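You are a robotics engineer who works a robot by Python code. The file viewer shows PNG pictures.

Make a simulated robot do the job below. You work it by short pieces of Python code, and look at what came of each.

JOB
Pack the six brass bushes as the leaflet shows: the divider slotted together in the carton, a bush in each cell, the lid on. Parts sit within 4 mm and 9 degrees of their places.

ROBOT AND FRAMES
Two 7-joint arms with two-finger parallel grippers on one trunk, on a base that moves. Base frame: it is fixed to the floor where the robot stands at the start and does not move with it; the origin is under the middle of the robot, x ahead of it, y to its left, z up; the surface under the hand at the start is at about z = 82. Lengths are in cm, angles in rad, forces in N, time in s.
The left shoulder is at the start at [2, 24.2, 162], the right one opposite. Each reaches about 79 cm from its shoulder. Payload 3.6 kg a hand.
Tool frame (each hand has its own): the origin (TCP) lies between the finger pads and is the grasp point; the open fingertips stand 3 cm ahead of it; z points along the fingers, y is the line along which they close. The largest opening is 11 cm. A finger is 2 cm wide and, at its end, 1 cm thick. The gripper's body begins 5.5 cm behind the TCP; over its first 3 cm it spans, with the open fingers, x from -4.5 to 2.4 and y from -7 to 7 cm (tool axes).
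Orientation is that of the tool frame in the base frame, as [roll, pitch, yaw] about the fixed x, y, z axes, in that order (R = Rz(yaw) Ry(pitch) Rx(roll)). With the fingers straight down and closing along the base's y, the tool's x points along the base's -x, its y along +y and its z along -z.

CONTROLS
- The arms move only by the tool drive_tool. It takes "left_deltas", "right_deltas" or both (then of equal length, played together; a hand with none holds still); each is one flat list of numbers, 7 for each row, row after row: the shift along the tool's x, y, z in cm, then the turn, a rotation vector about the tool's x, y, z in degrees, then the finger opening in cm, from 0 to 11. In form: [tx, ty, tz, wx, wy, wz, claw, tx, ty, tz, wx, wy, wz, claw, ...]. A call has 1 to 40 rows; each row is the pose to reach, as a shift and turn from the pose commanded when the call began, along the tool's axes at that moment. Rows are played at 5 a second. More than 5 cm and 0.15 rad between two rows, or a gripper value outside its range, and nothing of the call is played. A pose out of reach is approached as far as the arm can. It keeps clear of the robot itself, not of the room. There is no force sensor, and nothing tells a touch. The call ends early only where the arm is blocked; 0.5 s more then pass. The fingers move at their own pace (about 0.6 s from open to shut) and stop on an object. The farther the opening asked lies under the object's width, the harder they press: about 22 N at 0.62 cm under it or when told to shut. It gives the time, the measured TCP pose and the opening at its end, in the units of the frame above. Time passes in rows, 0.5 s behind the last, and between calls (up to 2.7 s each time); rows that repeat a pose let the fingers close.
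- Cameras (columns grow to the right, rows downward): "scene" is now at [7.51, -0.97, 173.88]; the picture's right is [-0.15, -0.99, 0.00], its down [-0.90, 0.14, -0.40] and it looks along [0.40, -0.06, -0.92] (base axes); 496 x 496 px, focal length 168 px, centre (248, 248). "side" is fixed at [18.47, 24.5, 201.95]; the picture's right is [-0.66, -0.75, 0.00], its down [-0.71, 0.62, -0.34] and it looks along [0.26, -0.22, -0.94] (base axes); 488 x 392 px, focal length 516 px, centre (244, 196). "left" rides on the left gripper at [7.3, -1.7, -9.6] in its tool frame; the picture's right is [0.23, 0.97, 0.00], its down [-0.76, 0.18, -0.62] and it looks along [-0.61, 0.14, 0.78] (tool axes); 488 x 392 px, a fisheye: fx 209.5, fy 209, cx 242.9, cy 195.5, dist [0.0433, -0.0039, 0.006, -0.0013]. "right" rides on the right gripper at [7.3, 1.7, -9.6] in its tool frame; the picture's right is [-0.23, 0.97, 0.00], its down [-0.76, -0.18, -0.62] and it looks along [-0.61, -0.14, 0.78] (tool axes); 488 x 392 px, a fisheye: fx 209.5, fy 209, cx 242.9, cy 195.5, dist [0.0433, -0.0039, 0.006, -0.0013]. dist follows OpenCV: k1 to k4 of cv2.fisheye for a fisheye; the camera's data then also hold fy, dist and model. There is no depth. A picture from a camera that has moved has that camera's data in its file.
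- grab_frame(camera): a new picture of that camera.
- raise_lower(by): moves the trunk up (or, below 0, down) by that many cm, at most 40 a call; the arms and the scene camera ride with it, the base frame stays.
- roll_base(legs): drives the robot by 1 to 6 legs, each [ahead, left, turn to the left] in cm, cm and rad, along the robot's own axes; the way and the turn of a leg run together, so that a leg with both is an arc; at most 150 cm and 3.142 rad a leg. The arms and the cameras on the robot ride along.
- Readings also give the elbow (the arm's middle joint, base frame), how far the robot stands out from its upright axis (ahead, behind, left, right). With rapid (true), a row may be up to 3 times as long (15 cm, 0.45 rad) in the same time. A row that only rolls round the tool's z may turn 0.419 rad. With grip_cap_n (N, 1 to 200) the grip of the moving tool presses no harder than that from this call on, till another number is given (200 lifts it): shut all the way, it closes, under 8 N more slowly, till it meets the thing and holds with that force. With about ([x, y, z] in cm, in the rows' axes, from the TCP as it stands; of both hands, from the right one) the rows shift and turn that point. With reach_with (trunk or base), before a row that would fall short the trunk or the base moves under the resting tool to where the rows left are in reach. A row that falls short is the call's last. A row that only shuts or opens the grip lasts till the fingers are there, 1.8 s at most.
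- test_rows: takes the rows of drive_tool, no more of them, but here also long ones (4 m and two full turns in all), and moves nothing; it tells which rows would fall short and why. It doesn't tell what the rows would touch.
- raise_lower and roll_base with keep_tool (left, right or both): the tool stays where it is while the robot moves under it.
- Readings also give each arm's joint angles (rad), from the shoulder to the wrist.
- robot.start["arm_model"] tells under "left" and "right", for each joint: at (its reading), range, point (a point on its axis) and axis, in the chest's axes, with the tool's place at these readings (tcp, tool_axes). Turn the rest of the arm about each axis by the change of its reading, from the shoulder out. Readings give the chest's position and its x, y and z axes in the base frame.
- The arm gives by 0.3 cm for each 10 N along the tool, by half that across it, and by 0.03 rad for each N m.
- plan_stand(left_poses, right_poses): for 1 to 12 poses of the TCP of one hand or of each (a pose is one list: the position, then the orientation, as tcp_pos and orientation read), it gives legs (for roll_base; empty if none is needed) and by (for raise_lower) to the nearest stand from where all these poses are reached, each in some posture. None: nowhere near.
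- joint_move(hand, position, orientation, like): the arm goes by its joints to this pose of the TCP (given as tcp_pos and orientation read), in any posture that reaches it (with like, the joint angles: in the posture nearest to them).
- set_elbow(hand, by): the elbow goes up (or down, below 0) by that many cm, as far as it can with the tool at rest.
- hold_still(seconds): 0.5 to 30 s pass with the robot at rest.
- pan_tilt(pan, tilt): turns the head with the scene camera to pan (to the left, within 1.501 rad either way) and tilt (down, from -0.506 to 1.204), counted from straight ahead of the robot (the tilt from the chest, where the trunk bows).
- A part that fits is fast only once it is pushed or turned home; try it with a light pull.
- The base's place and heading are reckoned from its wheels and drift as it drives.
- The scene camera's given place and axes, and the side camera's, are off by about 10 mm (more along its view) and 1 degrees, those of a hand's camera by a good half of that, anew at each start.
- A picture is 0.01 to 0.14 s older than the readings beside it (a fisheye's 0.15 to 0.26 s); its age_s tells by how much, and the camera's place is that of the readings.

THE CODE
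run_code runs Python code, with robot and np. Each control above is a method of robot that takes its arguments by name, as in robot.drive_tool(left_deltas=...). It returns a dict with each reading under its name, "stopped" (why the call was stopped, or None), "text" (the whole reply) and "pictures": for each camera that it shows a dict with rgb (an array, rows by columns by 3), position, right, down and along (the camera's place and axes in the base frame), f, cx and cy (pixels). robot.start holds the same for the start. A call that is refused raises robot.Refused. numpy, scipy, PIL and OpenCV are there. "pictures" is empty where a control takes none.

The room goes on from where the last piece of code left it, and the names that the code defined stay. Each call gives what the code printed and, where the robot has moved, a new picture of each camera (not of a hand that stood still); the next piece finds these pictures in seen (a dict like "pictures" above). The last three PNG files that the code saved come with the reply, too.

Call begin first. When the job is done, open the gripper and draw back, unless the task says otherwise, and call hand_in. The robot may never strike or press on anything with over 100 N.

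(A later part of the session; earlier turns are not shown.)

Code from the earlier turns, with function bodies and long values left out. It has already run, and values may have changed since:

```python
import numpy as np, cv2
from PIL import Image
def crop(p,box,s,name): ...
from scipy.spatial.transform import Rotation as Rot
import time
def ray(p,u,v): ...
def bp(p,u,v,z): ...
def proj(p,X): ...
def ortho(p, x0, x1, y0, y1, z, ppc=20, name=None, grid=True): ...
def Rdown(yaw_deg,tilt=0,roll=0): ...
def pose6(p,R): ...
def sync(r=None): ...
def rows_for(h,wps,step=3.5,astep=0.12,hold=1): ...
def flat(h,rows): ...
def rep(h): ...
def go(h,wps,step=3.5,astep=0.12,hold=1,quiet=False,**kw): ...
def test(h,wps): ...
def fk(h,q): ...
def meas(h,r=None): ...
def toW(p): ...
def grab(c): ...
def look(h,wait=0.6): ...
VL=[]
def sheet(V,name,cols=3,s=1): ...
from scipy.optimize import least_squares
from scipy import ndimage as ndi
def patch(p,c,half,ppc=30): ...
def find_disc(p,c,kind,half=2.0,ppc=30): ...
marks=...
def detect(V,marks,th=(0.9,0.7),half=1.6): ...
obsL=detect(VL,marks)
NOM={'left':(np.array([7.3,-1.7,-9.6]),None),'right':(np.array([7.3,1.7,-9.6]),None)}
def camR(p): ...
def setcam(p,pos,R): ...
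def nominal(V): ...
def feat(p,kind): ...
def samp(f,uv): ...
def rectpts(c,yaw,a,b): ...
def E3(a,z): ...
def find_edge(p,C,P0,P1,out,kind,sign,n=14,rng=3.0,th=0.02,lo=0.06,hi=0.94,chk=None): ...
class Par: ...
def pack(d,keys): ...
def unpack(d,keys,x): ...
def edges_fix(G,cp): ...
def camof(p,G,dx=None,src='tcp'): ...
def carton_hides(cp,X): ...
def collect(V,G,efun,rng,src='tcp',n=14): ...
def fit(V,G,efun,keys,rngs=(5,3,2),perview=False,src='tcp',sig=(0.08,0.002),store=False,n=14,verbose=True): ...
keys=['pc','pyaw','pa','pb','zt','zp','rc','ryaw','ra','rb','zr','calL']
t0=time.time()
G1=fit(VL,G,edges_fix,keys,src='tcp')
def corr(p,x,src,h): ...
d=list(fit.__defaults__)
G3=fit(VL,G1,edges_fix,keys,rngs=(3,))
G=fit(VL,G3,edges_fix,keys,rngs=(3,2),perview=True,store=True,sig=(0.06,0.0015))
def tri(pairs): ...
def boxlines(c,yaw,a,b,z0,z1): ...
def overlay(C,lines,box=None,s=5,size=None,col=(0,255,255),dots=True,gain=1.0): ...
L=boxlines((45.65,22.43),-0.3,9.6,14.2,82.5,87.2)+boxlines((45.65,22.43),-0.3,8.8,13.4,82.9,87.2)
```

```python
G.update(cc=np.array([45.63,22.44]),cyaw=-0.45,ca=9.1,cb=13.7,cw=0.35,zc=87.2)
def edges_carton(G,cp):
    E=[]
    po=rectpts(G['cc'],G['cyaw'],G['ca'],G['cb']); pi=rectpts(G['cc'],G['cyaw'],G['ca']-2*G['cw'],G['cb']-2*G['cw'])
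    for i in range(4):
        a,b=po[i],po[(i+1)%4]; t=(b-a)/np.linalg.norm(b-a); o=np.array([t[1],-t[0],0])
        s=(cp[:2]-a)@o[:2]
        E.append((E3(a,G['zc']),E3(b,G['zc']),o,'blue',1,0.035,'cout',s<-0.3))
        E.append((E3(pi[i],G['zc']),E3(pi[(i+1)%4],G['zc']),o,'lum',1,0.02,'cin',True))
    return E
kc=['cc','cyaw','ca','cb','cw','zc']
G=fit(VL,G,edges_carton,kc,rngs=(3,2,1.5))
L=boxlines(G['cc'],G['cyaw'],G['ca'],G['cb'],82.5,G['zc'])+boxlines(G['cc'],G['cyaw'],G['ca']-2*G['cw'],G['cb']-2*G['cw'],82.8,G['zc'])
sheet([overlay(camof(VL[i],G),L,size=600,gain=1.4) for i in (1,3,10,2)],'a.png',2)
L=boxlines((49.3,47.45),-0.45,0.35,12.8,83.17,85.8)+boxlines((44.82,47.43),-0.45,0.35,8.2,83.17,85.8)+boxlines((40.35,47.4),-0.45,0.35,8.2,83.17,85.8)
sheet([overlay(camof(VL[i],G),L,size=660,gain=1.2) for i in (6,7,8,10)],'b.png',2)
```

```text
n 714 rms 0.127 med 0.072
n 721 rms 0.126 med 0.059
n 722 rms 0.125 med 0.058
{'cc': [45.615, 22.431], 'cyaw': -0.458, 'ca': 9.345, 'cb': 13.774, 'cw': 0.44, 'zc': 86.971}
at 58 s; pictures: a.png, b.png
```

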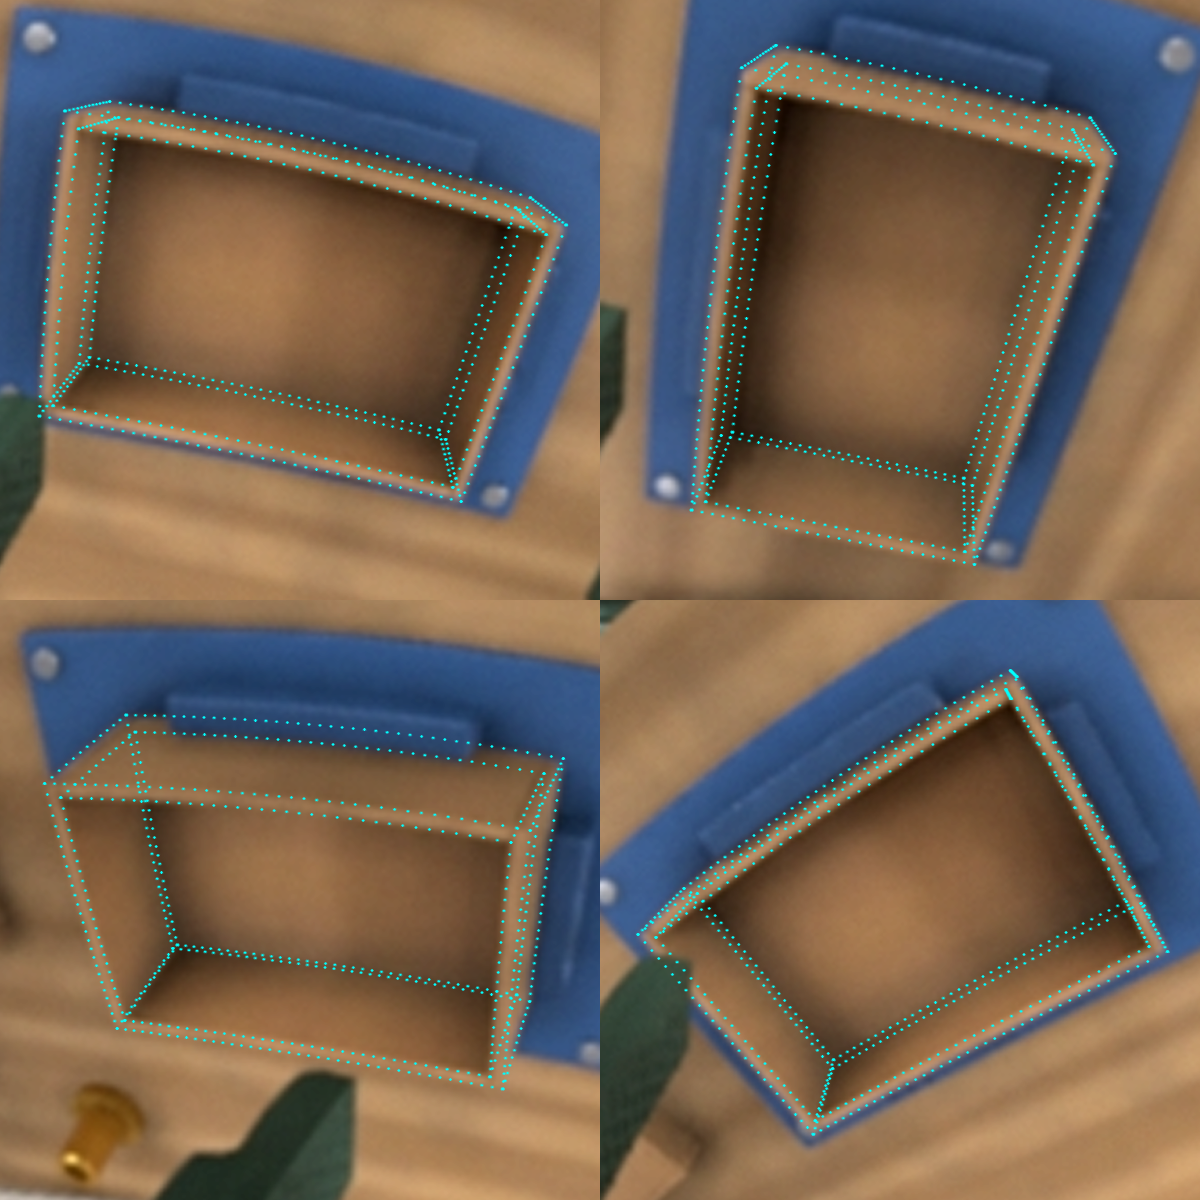

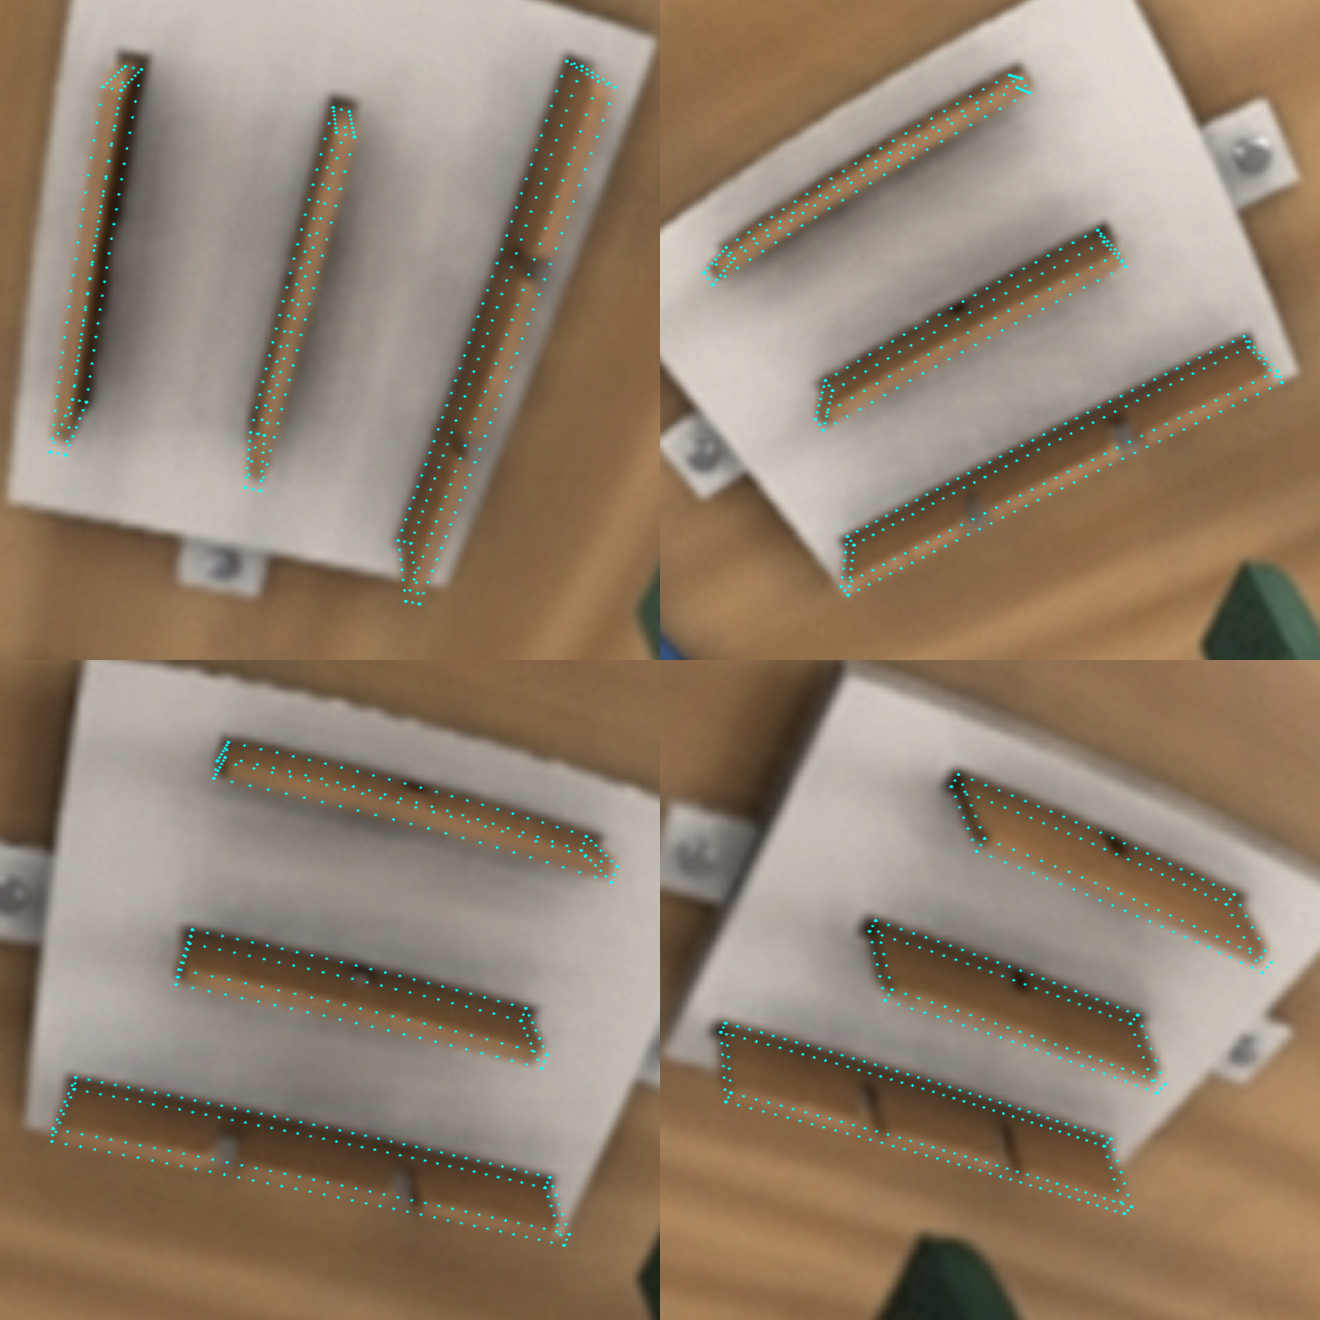

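```python
views=[((44,47.5,98),Rdown(0)),((45,47.5,91),Rdown(0)),((42,47.5,91),Rdown(0,-20)),((37,47.5,90),Rdown(0,-30))]
test('left',views)
for v in views:
    go('left',[v],astep=0.14); VL.append(look('left'))
sheet([overlay(camof(p,G),[],box=(130,20,370,240),s=2.8,gain=1.2) for p in VL[-4:]],'a.png',2)
```

```text
every row is in reach
left pos [44.06 47.58 98.07] err [0.06 0.08 0.07] rot err deg [-0.09 -0.06  0.09] gap 11.0 t 59.7
left pos [44.79 47.44 91.04] err [-0.21 -0.06  0.04] rot err deg [-0.15  0.06 -0.26] gap 11.0 t 61.4
left pos [41.88 47.52 90.99] err [-0.12  0.02 -0.01] rot err deg [-0.09 -0.11 -0.06] gap 11.0 t 62.9
left pos [36.96 47.59 89.99] err [-0.04  0.09 -0.01] rot err deg [-0.18  0.03 -0.02] gap 11.0 t 64.5
at 65 s; pictures: scene, left, side, a.png
```

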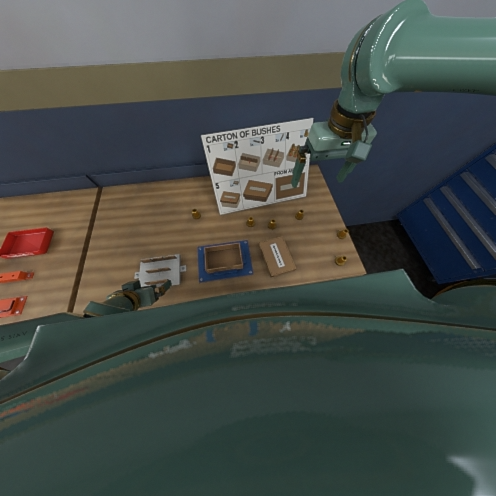

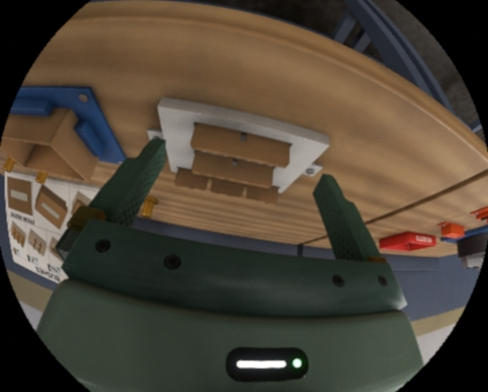

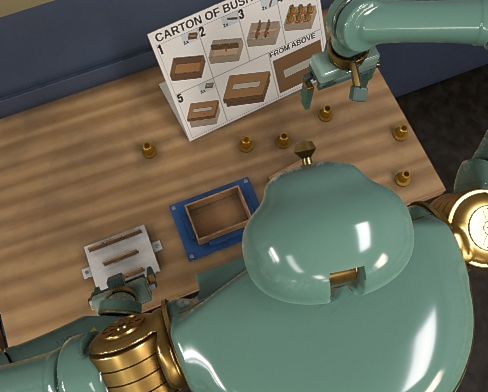

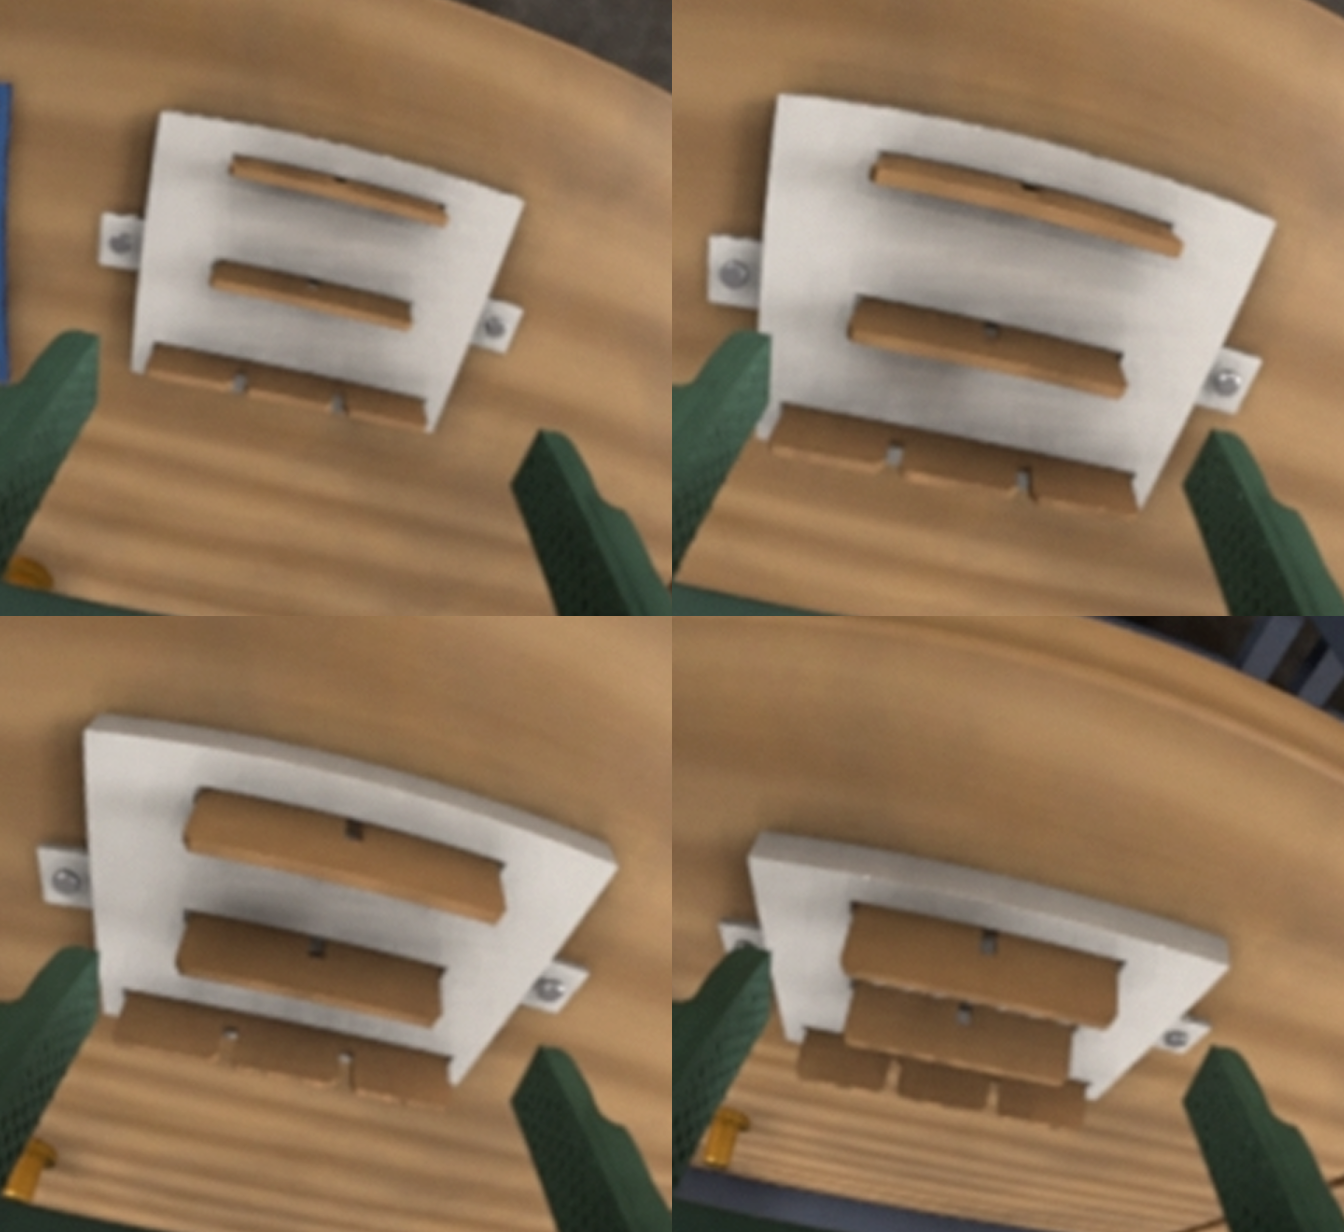

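```python
def edges_all(G,cp):
    E=edges_fix(G,cp)
    # rack: skip edges whose side face is in view
    for k in range(4,8):
        e=E[k]; E[k]=e[:7]+((cp[:2]-e[0][:2])@e[2][:2]<1.0,)
    return E+edges_carton(G,cp)
G=fit(VL,G,edges_all,keys+kc,rngs=(3,2),perview=True,store=True,sig=(0.06,0.0015))
def plane_view(C,o,ex,ey,xr,yr,ppc=70,gain=1.2,tick=1):
    o,ex,ey=map(lambda a:np.array(a,float),(o,ex,ey))
    W=int((xr[1]-xr[0])*ppc);H=int((yr[1]-yr[0])*ppc)
    xs=xr[0]+(np.arange(W)+.5)/ppc; ys=yr[1]-(np.arange(H)+.5)/ppc
    X,Y=np.meshgrid(xs,ys); Pp=o+X[...,None]*ex+Y[...,None]*ey
    uv=proj(C,Pp).astype(np.float32)
    im=cv2.remap(np.ascontiguousarray(C['rgb']),uv[...,0],uv[...,1],cv2.INTER_CUBIC); im=np.clip(im*gain,0,255).astype(np.uint8)
    for x in np.arange(np.ceil(xr[0]),xr[1],tick):
        c=int((x-xr[0])*ppc); cv2.putText(im,'%g'%x,(c-6,12),0,.4,(255,255,0),1)
        for y in np.arange(np.ceil(yr[0]),yr[1],tick):
            r=int((yr[1]-y)*ppc); cv2.drawMarker(im,(c,r),(0,255,255),cv2.MARKER_CROSS,5,1)
    for y in np.arange(np.ceil(yr[0]),yr[1],tick):
        cv2.putText(im,'%g'%y,(2,int((yr[1]-y)*ppc)+4),0,.4,(255,255,0),1)
    return im
def dirs(yaw):
    a=np.radians(yaw); return np.array([np.cos(a),np.sin(a),0]),np.array([-np.sin(a),np.cos(a),0])
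eu,ev=dirs(G['ryaw']); rc=E3(G['rc'],0); ez=np.array([0,0,1.])
ims=[plane_view(camof(VL[i],G),rc+eu*(k*4.5-0.2),ev,ez,(-7.5,7.5),(82.6,86.4),80) for i,k in ((16,-1),(15,0),(15,1),(14,1))]
Image.fromarray(np.vstack(ims)).save('a.png')
ims=[plane_view(camof(VL[i],G),rc+ez*85.6,ev,eu,(-7.5,7.5),(-5.5,5.5),45) for i in (6,14,13,12)]
sheet(ims,'b.png',2)
```

```text
n 1883 rms 0.148 med 0.05
n 1885 rms 0.097 med 0.052
{'pc': [45.64, 22.416], 'pyaw': -0.437, 'pa': 14.909, 'pb': 20.911, 'zt': 81.991, 'zp': 82.35, 'rc': [44.83, 47.41], 'ryaw': -0.388, 'ra': 12.061, 'rb': 15.141, 'zr': 82.908, 'calL': [0.009, -0.241, 0.154, -0.573, -0.436, -0.405], 'cc': [45.624, 22.422], 'cyaw': -0.405, 'ca': 9.334, 'cb': 13.778, 'cw': 0.437, 'zc': 86.835}
at 65 s; pictures: a.png, b.png
```

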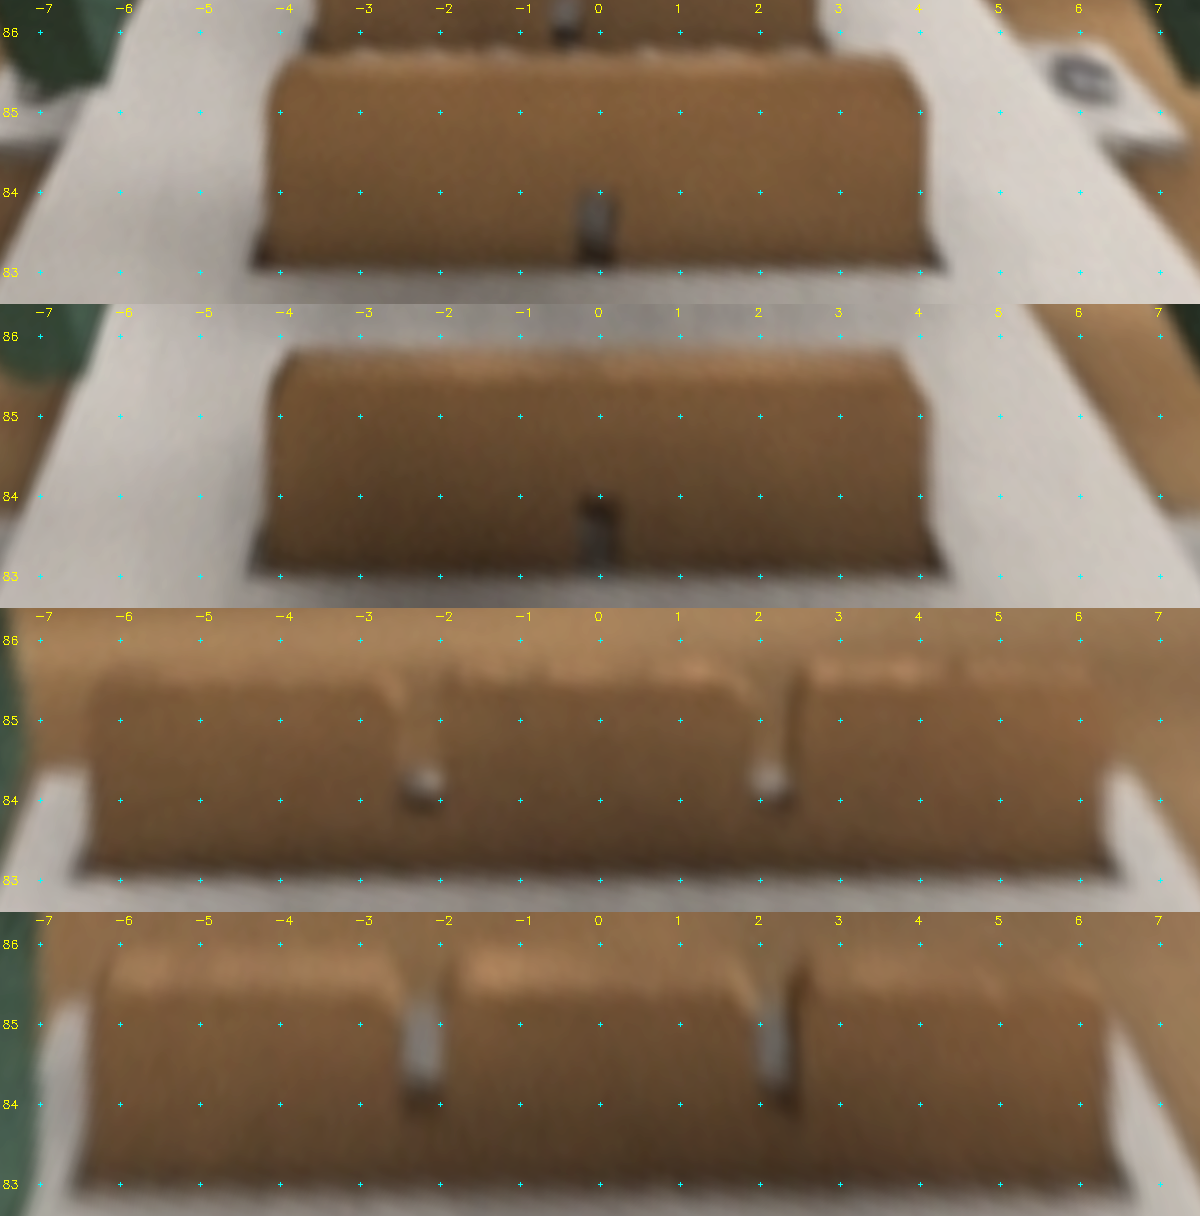

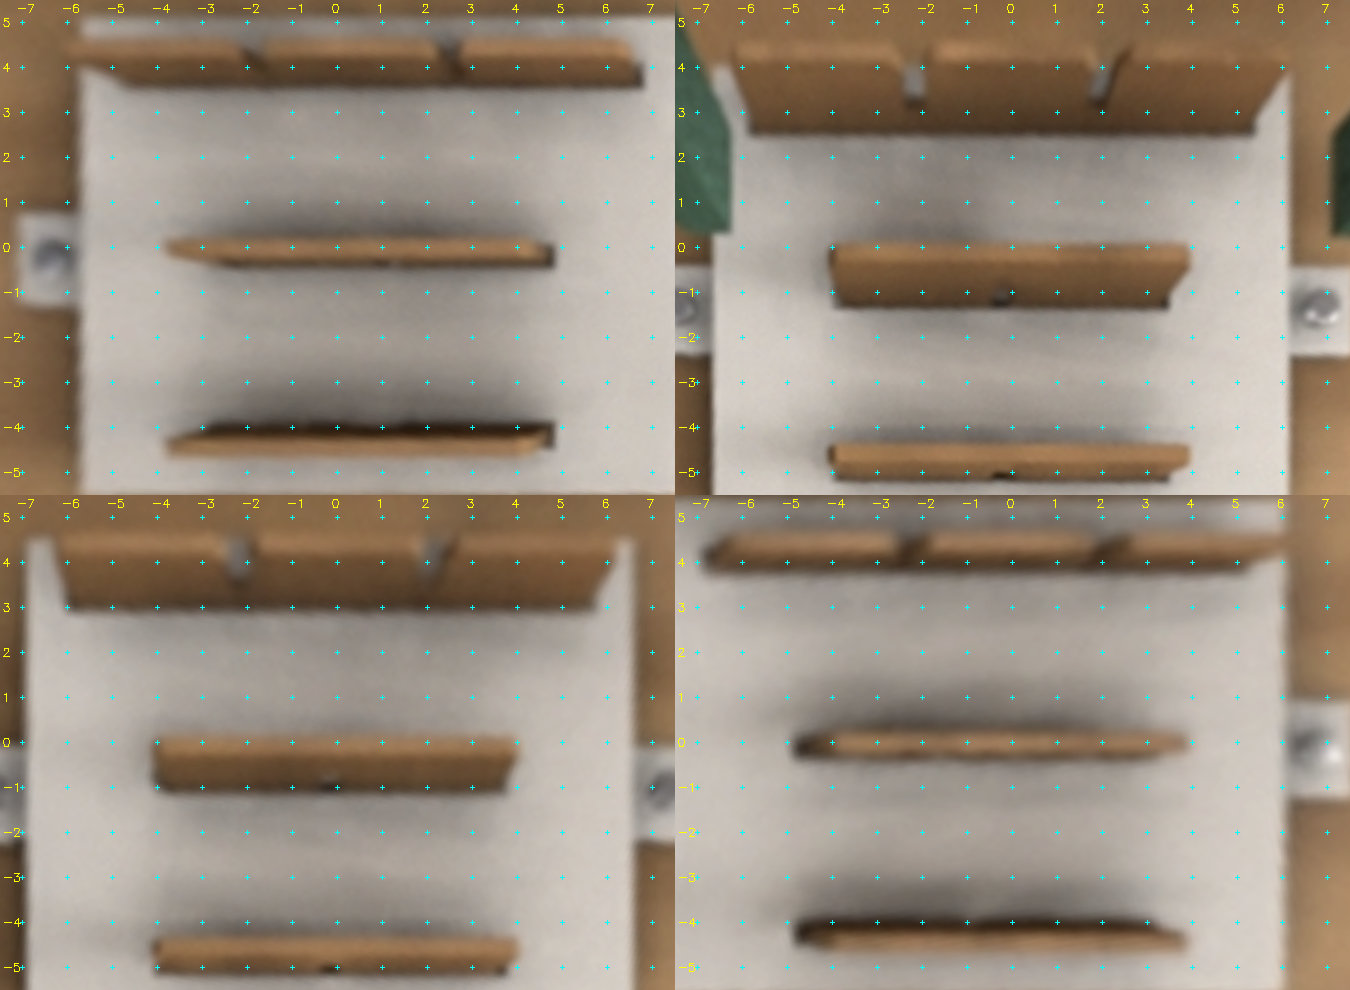

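```python
go('left',[((40,48,96),Rdown(0,-15)),((44,56,100),Rdown(0))],astep=0.14)
VR=[]
views=[((48,5,106),Rdown(0)),((46,21,99),Rdown(0)),((46,20,99),Rdown(45)),((46,19,99),Rdown(90)),((48,16,103),Rdown(135)),((46,14,102),Rdown(60,-20)),((42,18,98),Rdown(0,-28)),((48,22,101),Rdown(-50)),((50,20,103),Rdown(0,20)),((44,2,96),Rdown(0)),((44,0,96),Rdown(60)),((54,4,96),Rdown(0)),((56,-12,98),Rdown(0)),((46,-26,98),Rdown(0)),((40,-24,98),Rdown(-40))]
test('right',views)
```

```text
left pos [ 44.01  56.1  100.21] err [0.01 0.1  0.21] rot err deg [ 0.03 -0.17 -0.09] gap 11.0 t 66.4
right hand would fall short: row 17, 18 (row 17: the arm would meet the robot's body; short by 0.7 cm and 0.105 rad; another posture of the arm reaches the last pose; with reach_with the robot looks for a place from which the rows are in reach)
at 66 s; pictures: scene, left, side
```

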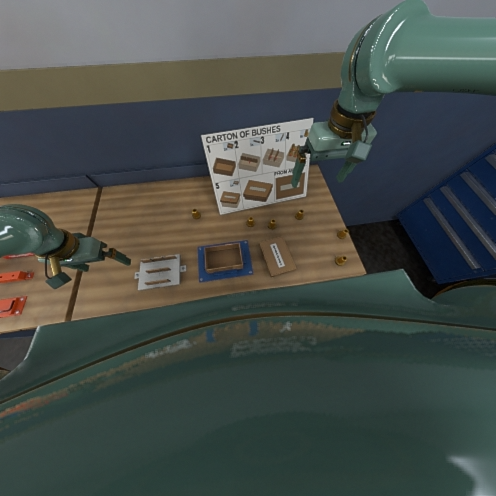

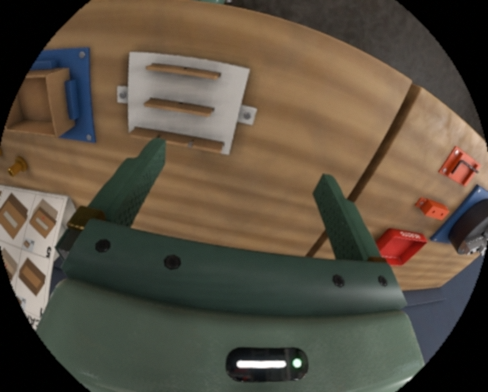

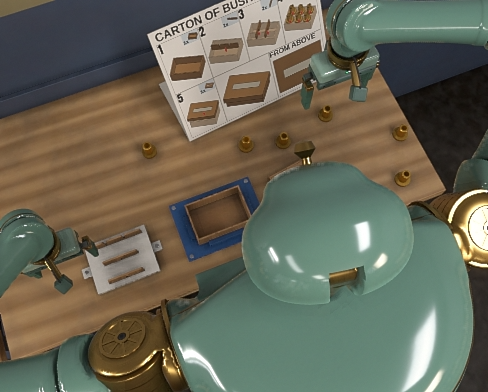

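```python
views[6]=((45,14,95),Rdown(10,-20))
r=test('right',views)
if 'every row' in r['text']:
    for v in views:
        go('right',[v],astep=0.14,quiet=True); VR.append(look('right'))
    sheet(VR[:9],'a.png'); sheet(VR[9:],'b.png')
```

```text
every row is in reach
at 103 s; pictures: scene, right, side, a.png, b.png
```

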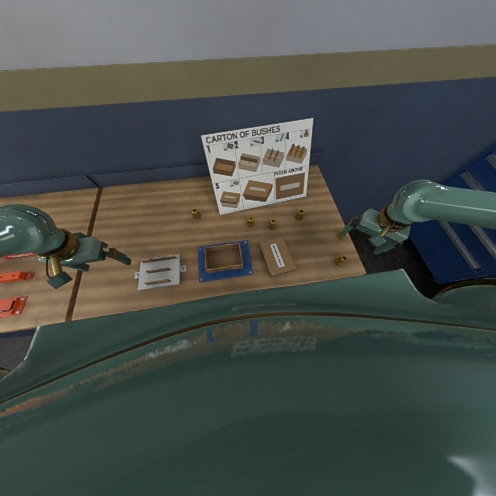

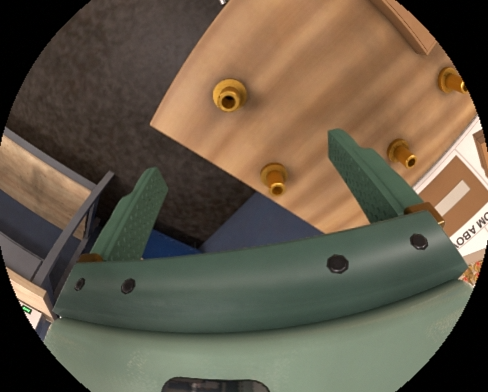

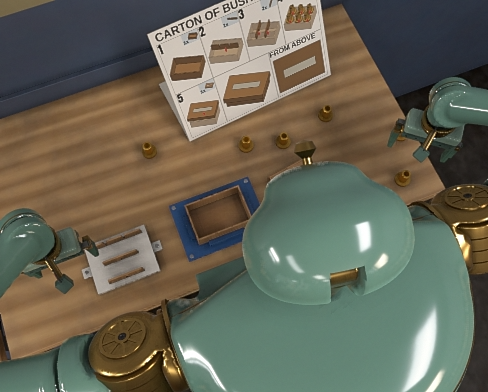

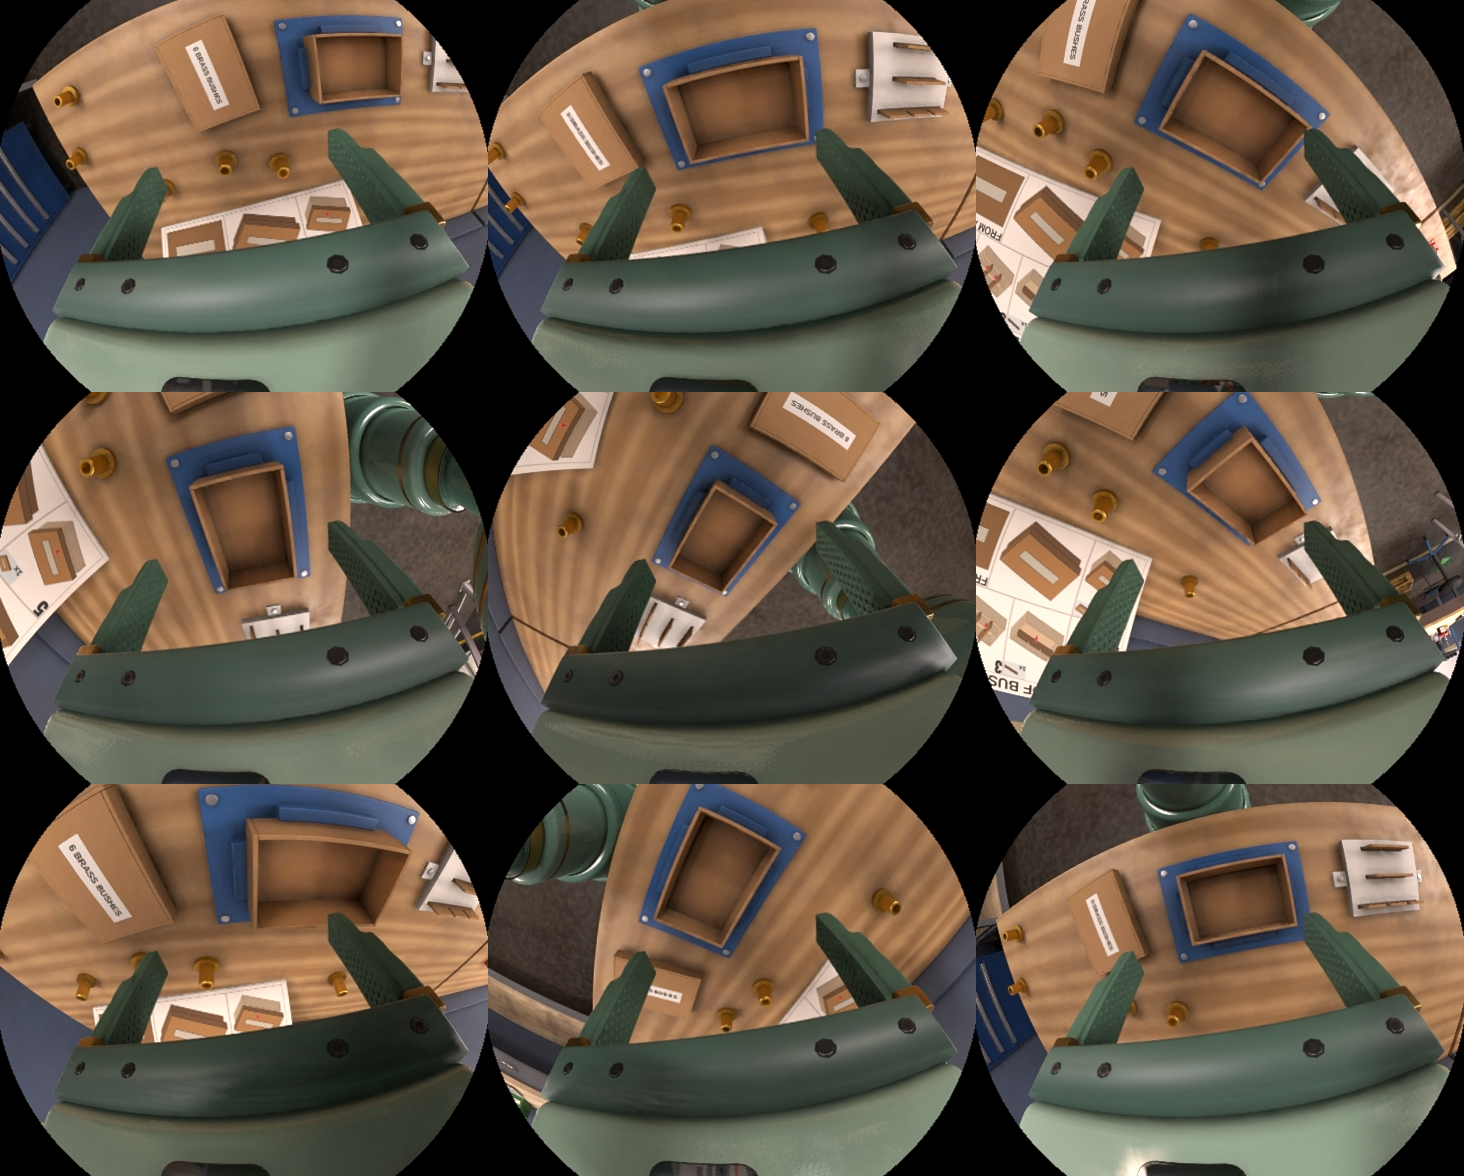

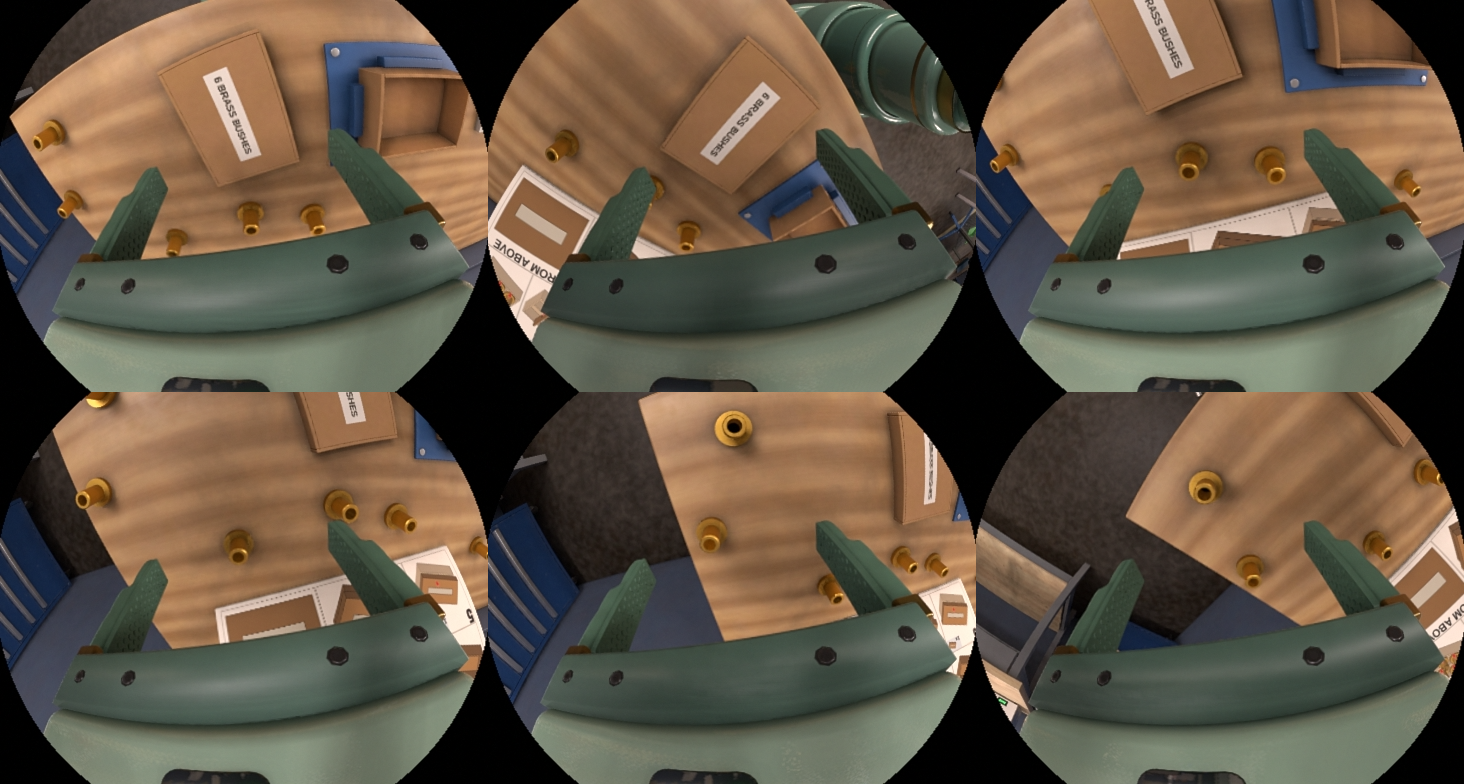

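```python
NOM['right']=nominal(VR); print(NOM['right'])
G=fit(VR[:12],G,edges_fix,['calR'],rngs=(12,6,3))
G=fit(VL+VR[:12],G,edges_all,keys+kc+['calR'],rngs=(3,2),perview=True,store=True,sig=(0.06,0.0015))
print(np.array([np.r_[p['dx'][:3],np.degrees(p['dx'][3:])] for p in VR[:12]]).round(2))
views=[((48,-10,104),Rdown(0)),((58,7,107),Rdown(0,-35)),((60,-8,107),Rdown(0,-35))]
test('right',views)
LF=[]
for v in views:
    go('right',[v],astep=0.14,quiet=True); LF.append(look('right'))
for p,n in zip(LF[1:],'ab'):
    Image.fromarray(p['rgb'][::-1,::-1][110:392,40:450]).resize((1435,987),Image.LANCZOS).save(n+'.png')
```

```text
(array([ 7.30107229,  1.70044903, -9.55474864]), array([[-2.27548036e-01, -7.61224204e-01, -6.07255797e-01],
       [ 9.73766857e-01, -1.77873794e-01, -1.41912023e-01],
       [ 1.19737146e-05, -6.23617371e-01,  7.81729732e-01]]))
n 581 rms 1.419 med 0.178
n 565 rms 0.426 med 0.17
n 571 rms 0.32 med 0.173
{'calR': [-0.031, 0.097, 1.518, -0.12, 0.676, 0.252]}
n 3264 rms 0.147 med 0.051
n 3284 rms 0.11 med 0.052
{'pc': [45.676, 22.398], 'pyaw': -0.319, 'pa': 14.933, 'pb': 20.945, 'zt': 82.048, 'zp': 82.395, 'rc': [44.814, 47.425], 'ryaw': -0.292, 'ra': 12.055, 'rb': 15.132, 'zr': 82.998, 'calL': [0.003, -0.203, 0.076, -0.602, -0.377, -0.483], 'cc': [45.657, 22.402], 'cyaw': -0.291, 'ca': 9.32, 'cb': 13.779, 'cw': 0.418, 'zc': 86.897, 'calR': [-0.045, 0.25, 1.435, -0.01, 0.679, 0.215]}
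[[-0.03  0.12 -0.04  0.   -0.03 -0.04]
 [-0.02 -0.02  0.01  0.03  0.01  0.02]
 [ 0.03  0.03  0.06  0.06 -0.02  0.02]
 [-0.01 -0.09 -0.08 -0.01  0.02  0.01]
 [-0.05  0.05  0.04 -0.01  0.01  0.  ]
 [ 0.02 -0.05 -0.03 -0.08  0.03  0.01]
 [-0.01 -0.    0.   -0.06  0.02  0.01]
 [ 0.05 -0.03 -0.   -0.01 -0.03  0.02]
 [ 0.    0.03 -0.04 -0.01 -0.01 -0.07]
 [-0.04 -0.02  0.   -0.09  0.02  0.01]
 [ 0.02  0.02 -0.    0.01 -0.01 -0.  ]
 [-0.01 -0.02  0.04 -0.    0.   -0.01]]
every row is in reach
at 109 s; pictures: scene, right, side, a.png, b.png
```

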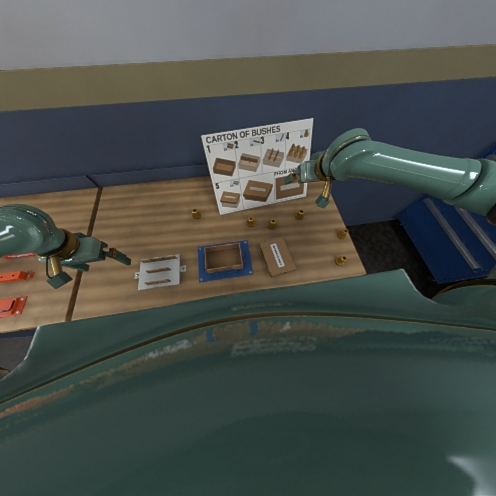

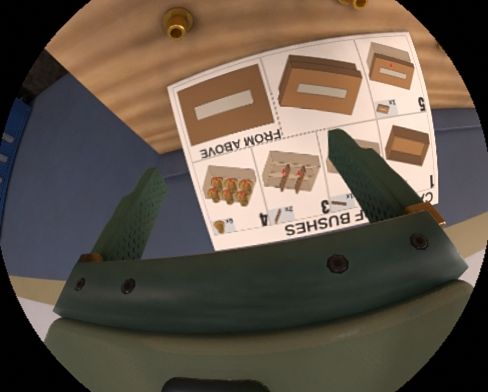

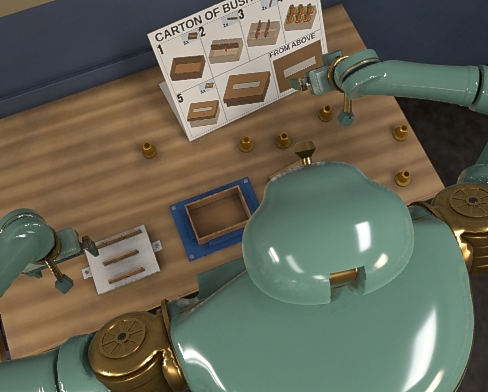

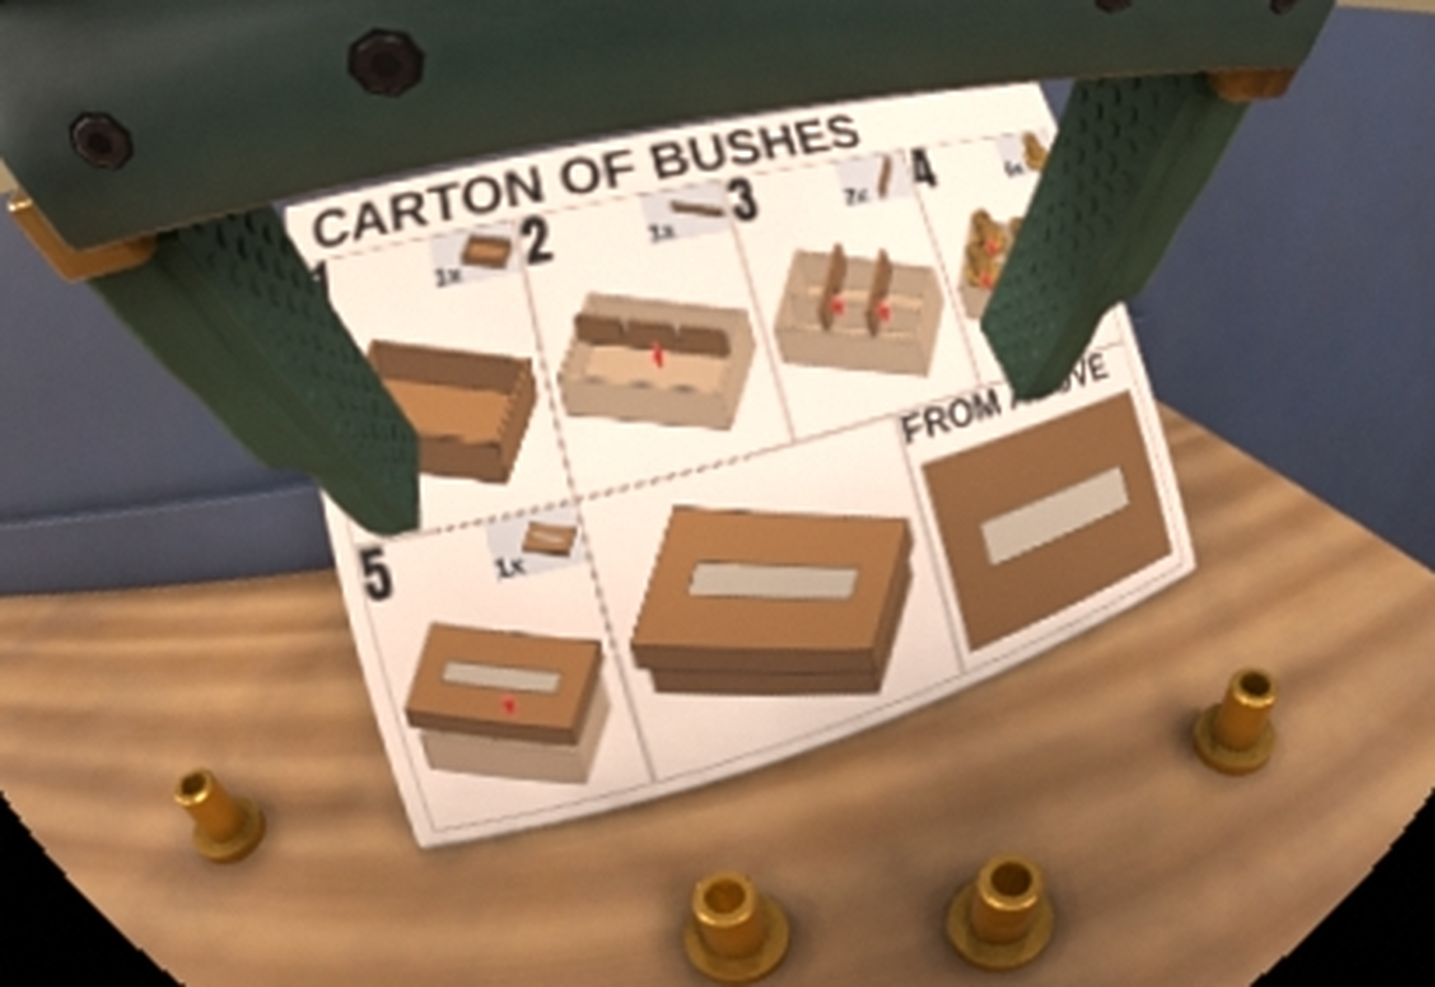

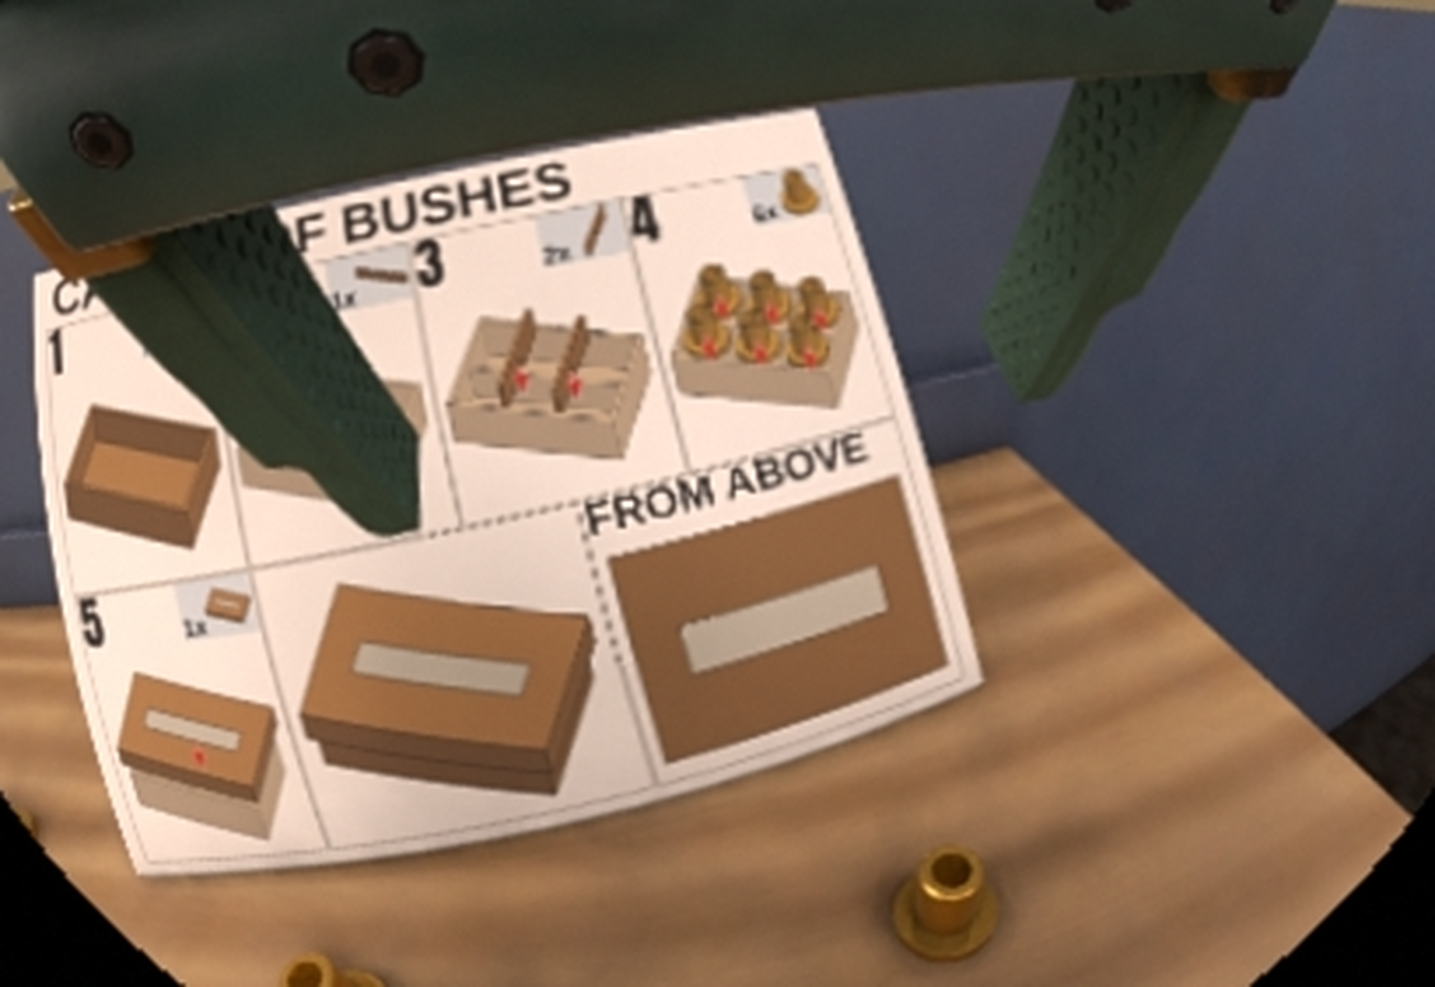

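```python
go('right',[((48,-8,104),Rdown(0))],astep=0.14)
def toolcam(p):
    h=p['cam']; x=G['calL' if h=='left' else 'calR']; t,R=NOM[h]
    return setcam(p,t+R@x[:3],R@Rot.from_rotvec(x[3:]).as_matrix())
def fingerlines(g,zt=3.0):
    L=[]
    for s in (-1,1): L+=boxlines((0,s*(g/2+0.5)),0,2,1,-3,zt)
    return L
ims=[]
for p in (VL[14],VR[9]):
    C=toolcam(p); print(C['position'])
    ims+= [overlay(C,fingerlines(11),box=b,s=5,gain=1.7) for b in ((60,120,200,250),(300,120,440,250))]
sheet(ims,'a.png',2)
ims=[ortho(camof(VR[i],G),33,54,-9,11,83.8,32) for i in (9,10,0,6)]
sheet(ims,'b.png',2)
```

```text
right pos [ 47.94  -8.06 104.2 ] err [-0.06 -0.06  0.2 ] rot err deg [ 0.09 -0.11 -0.03] gap 11.01 t 110.9
[ 7.36675026 -1.69125188 -9.35490022]
[ 6.24920657  1.40893922 -8.5890763 ]
at 111 s; pictures: scene, right, side, a.png, b.png
```

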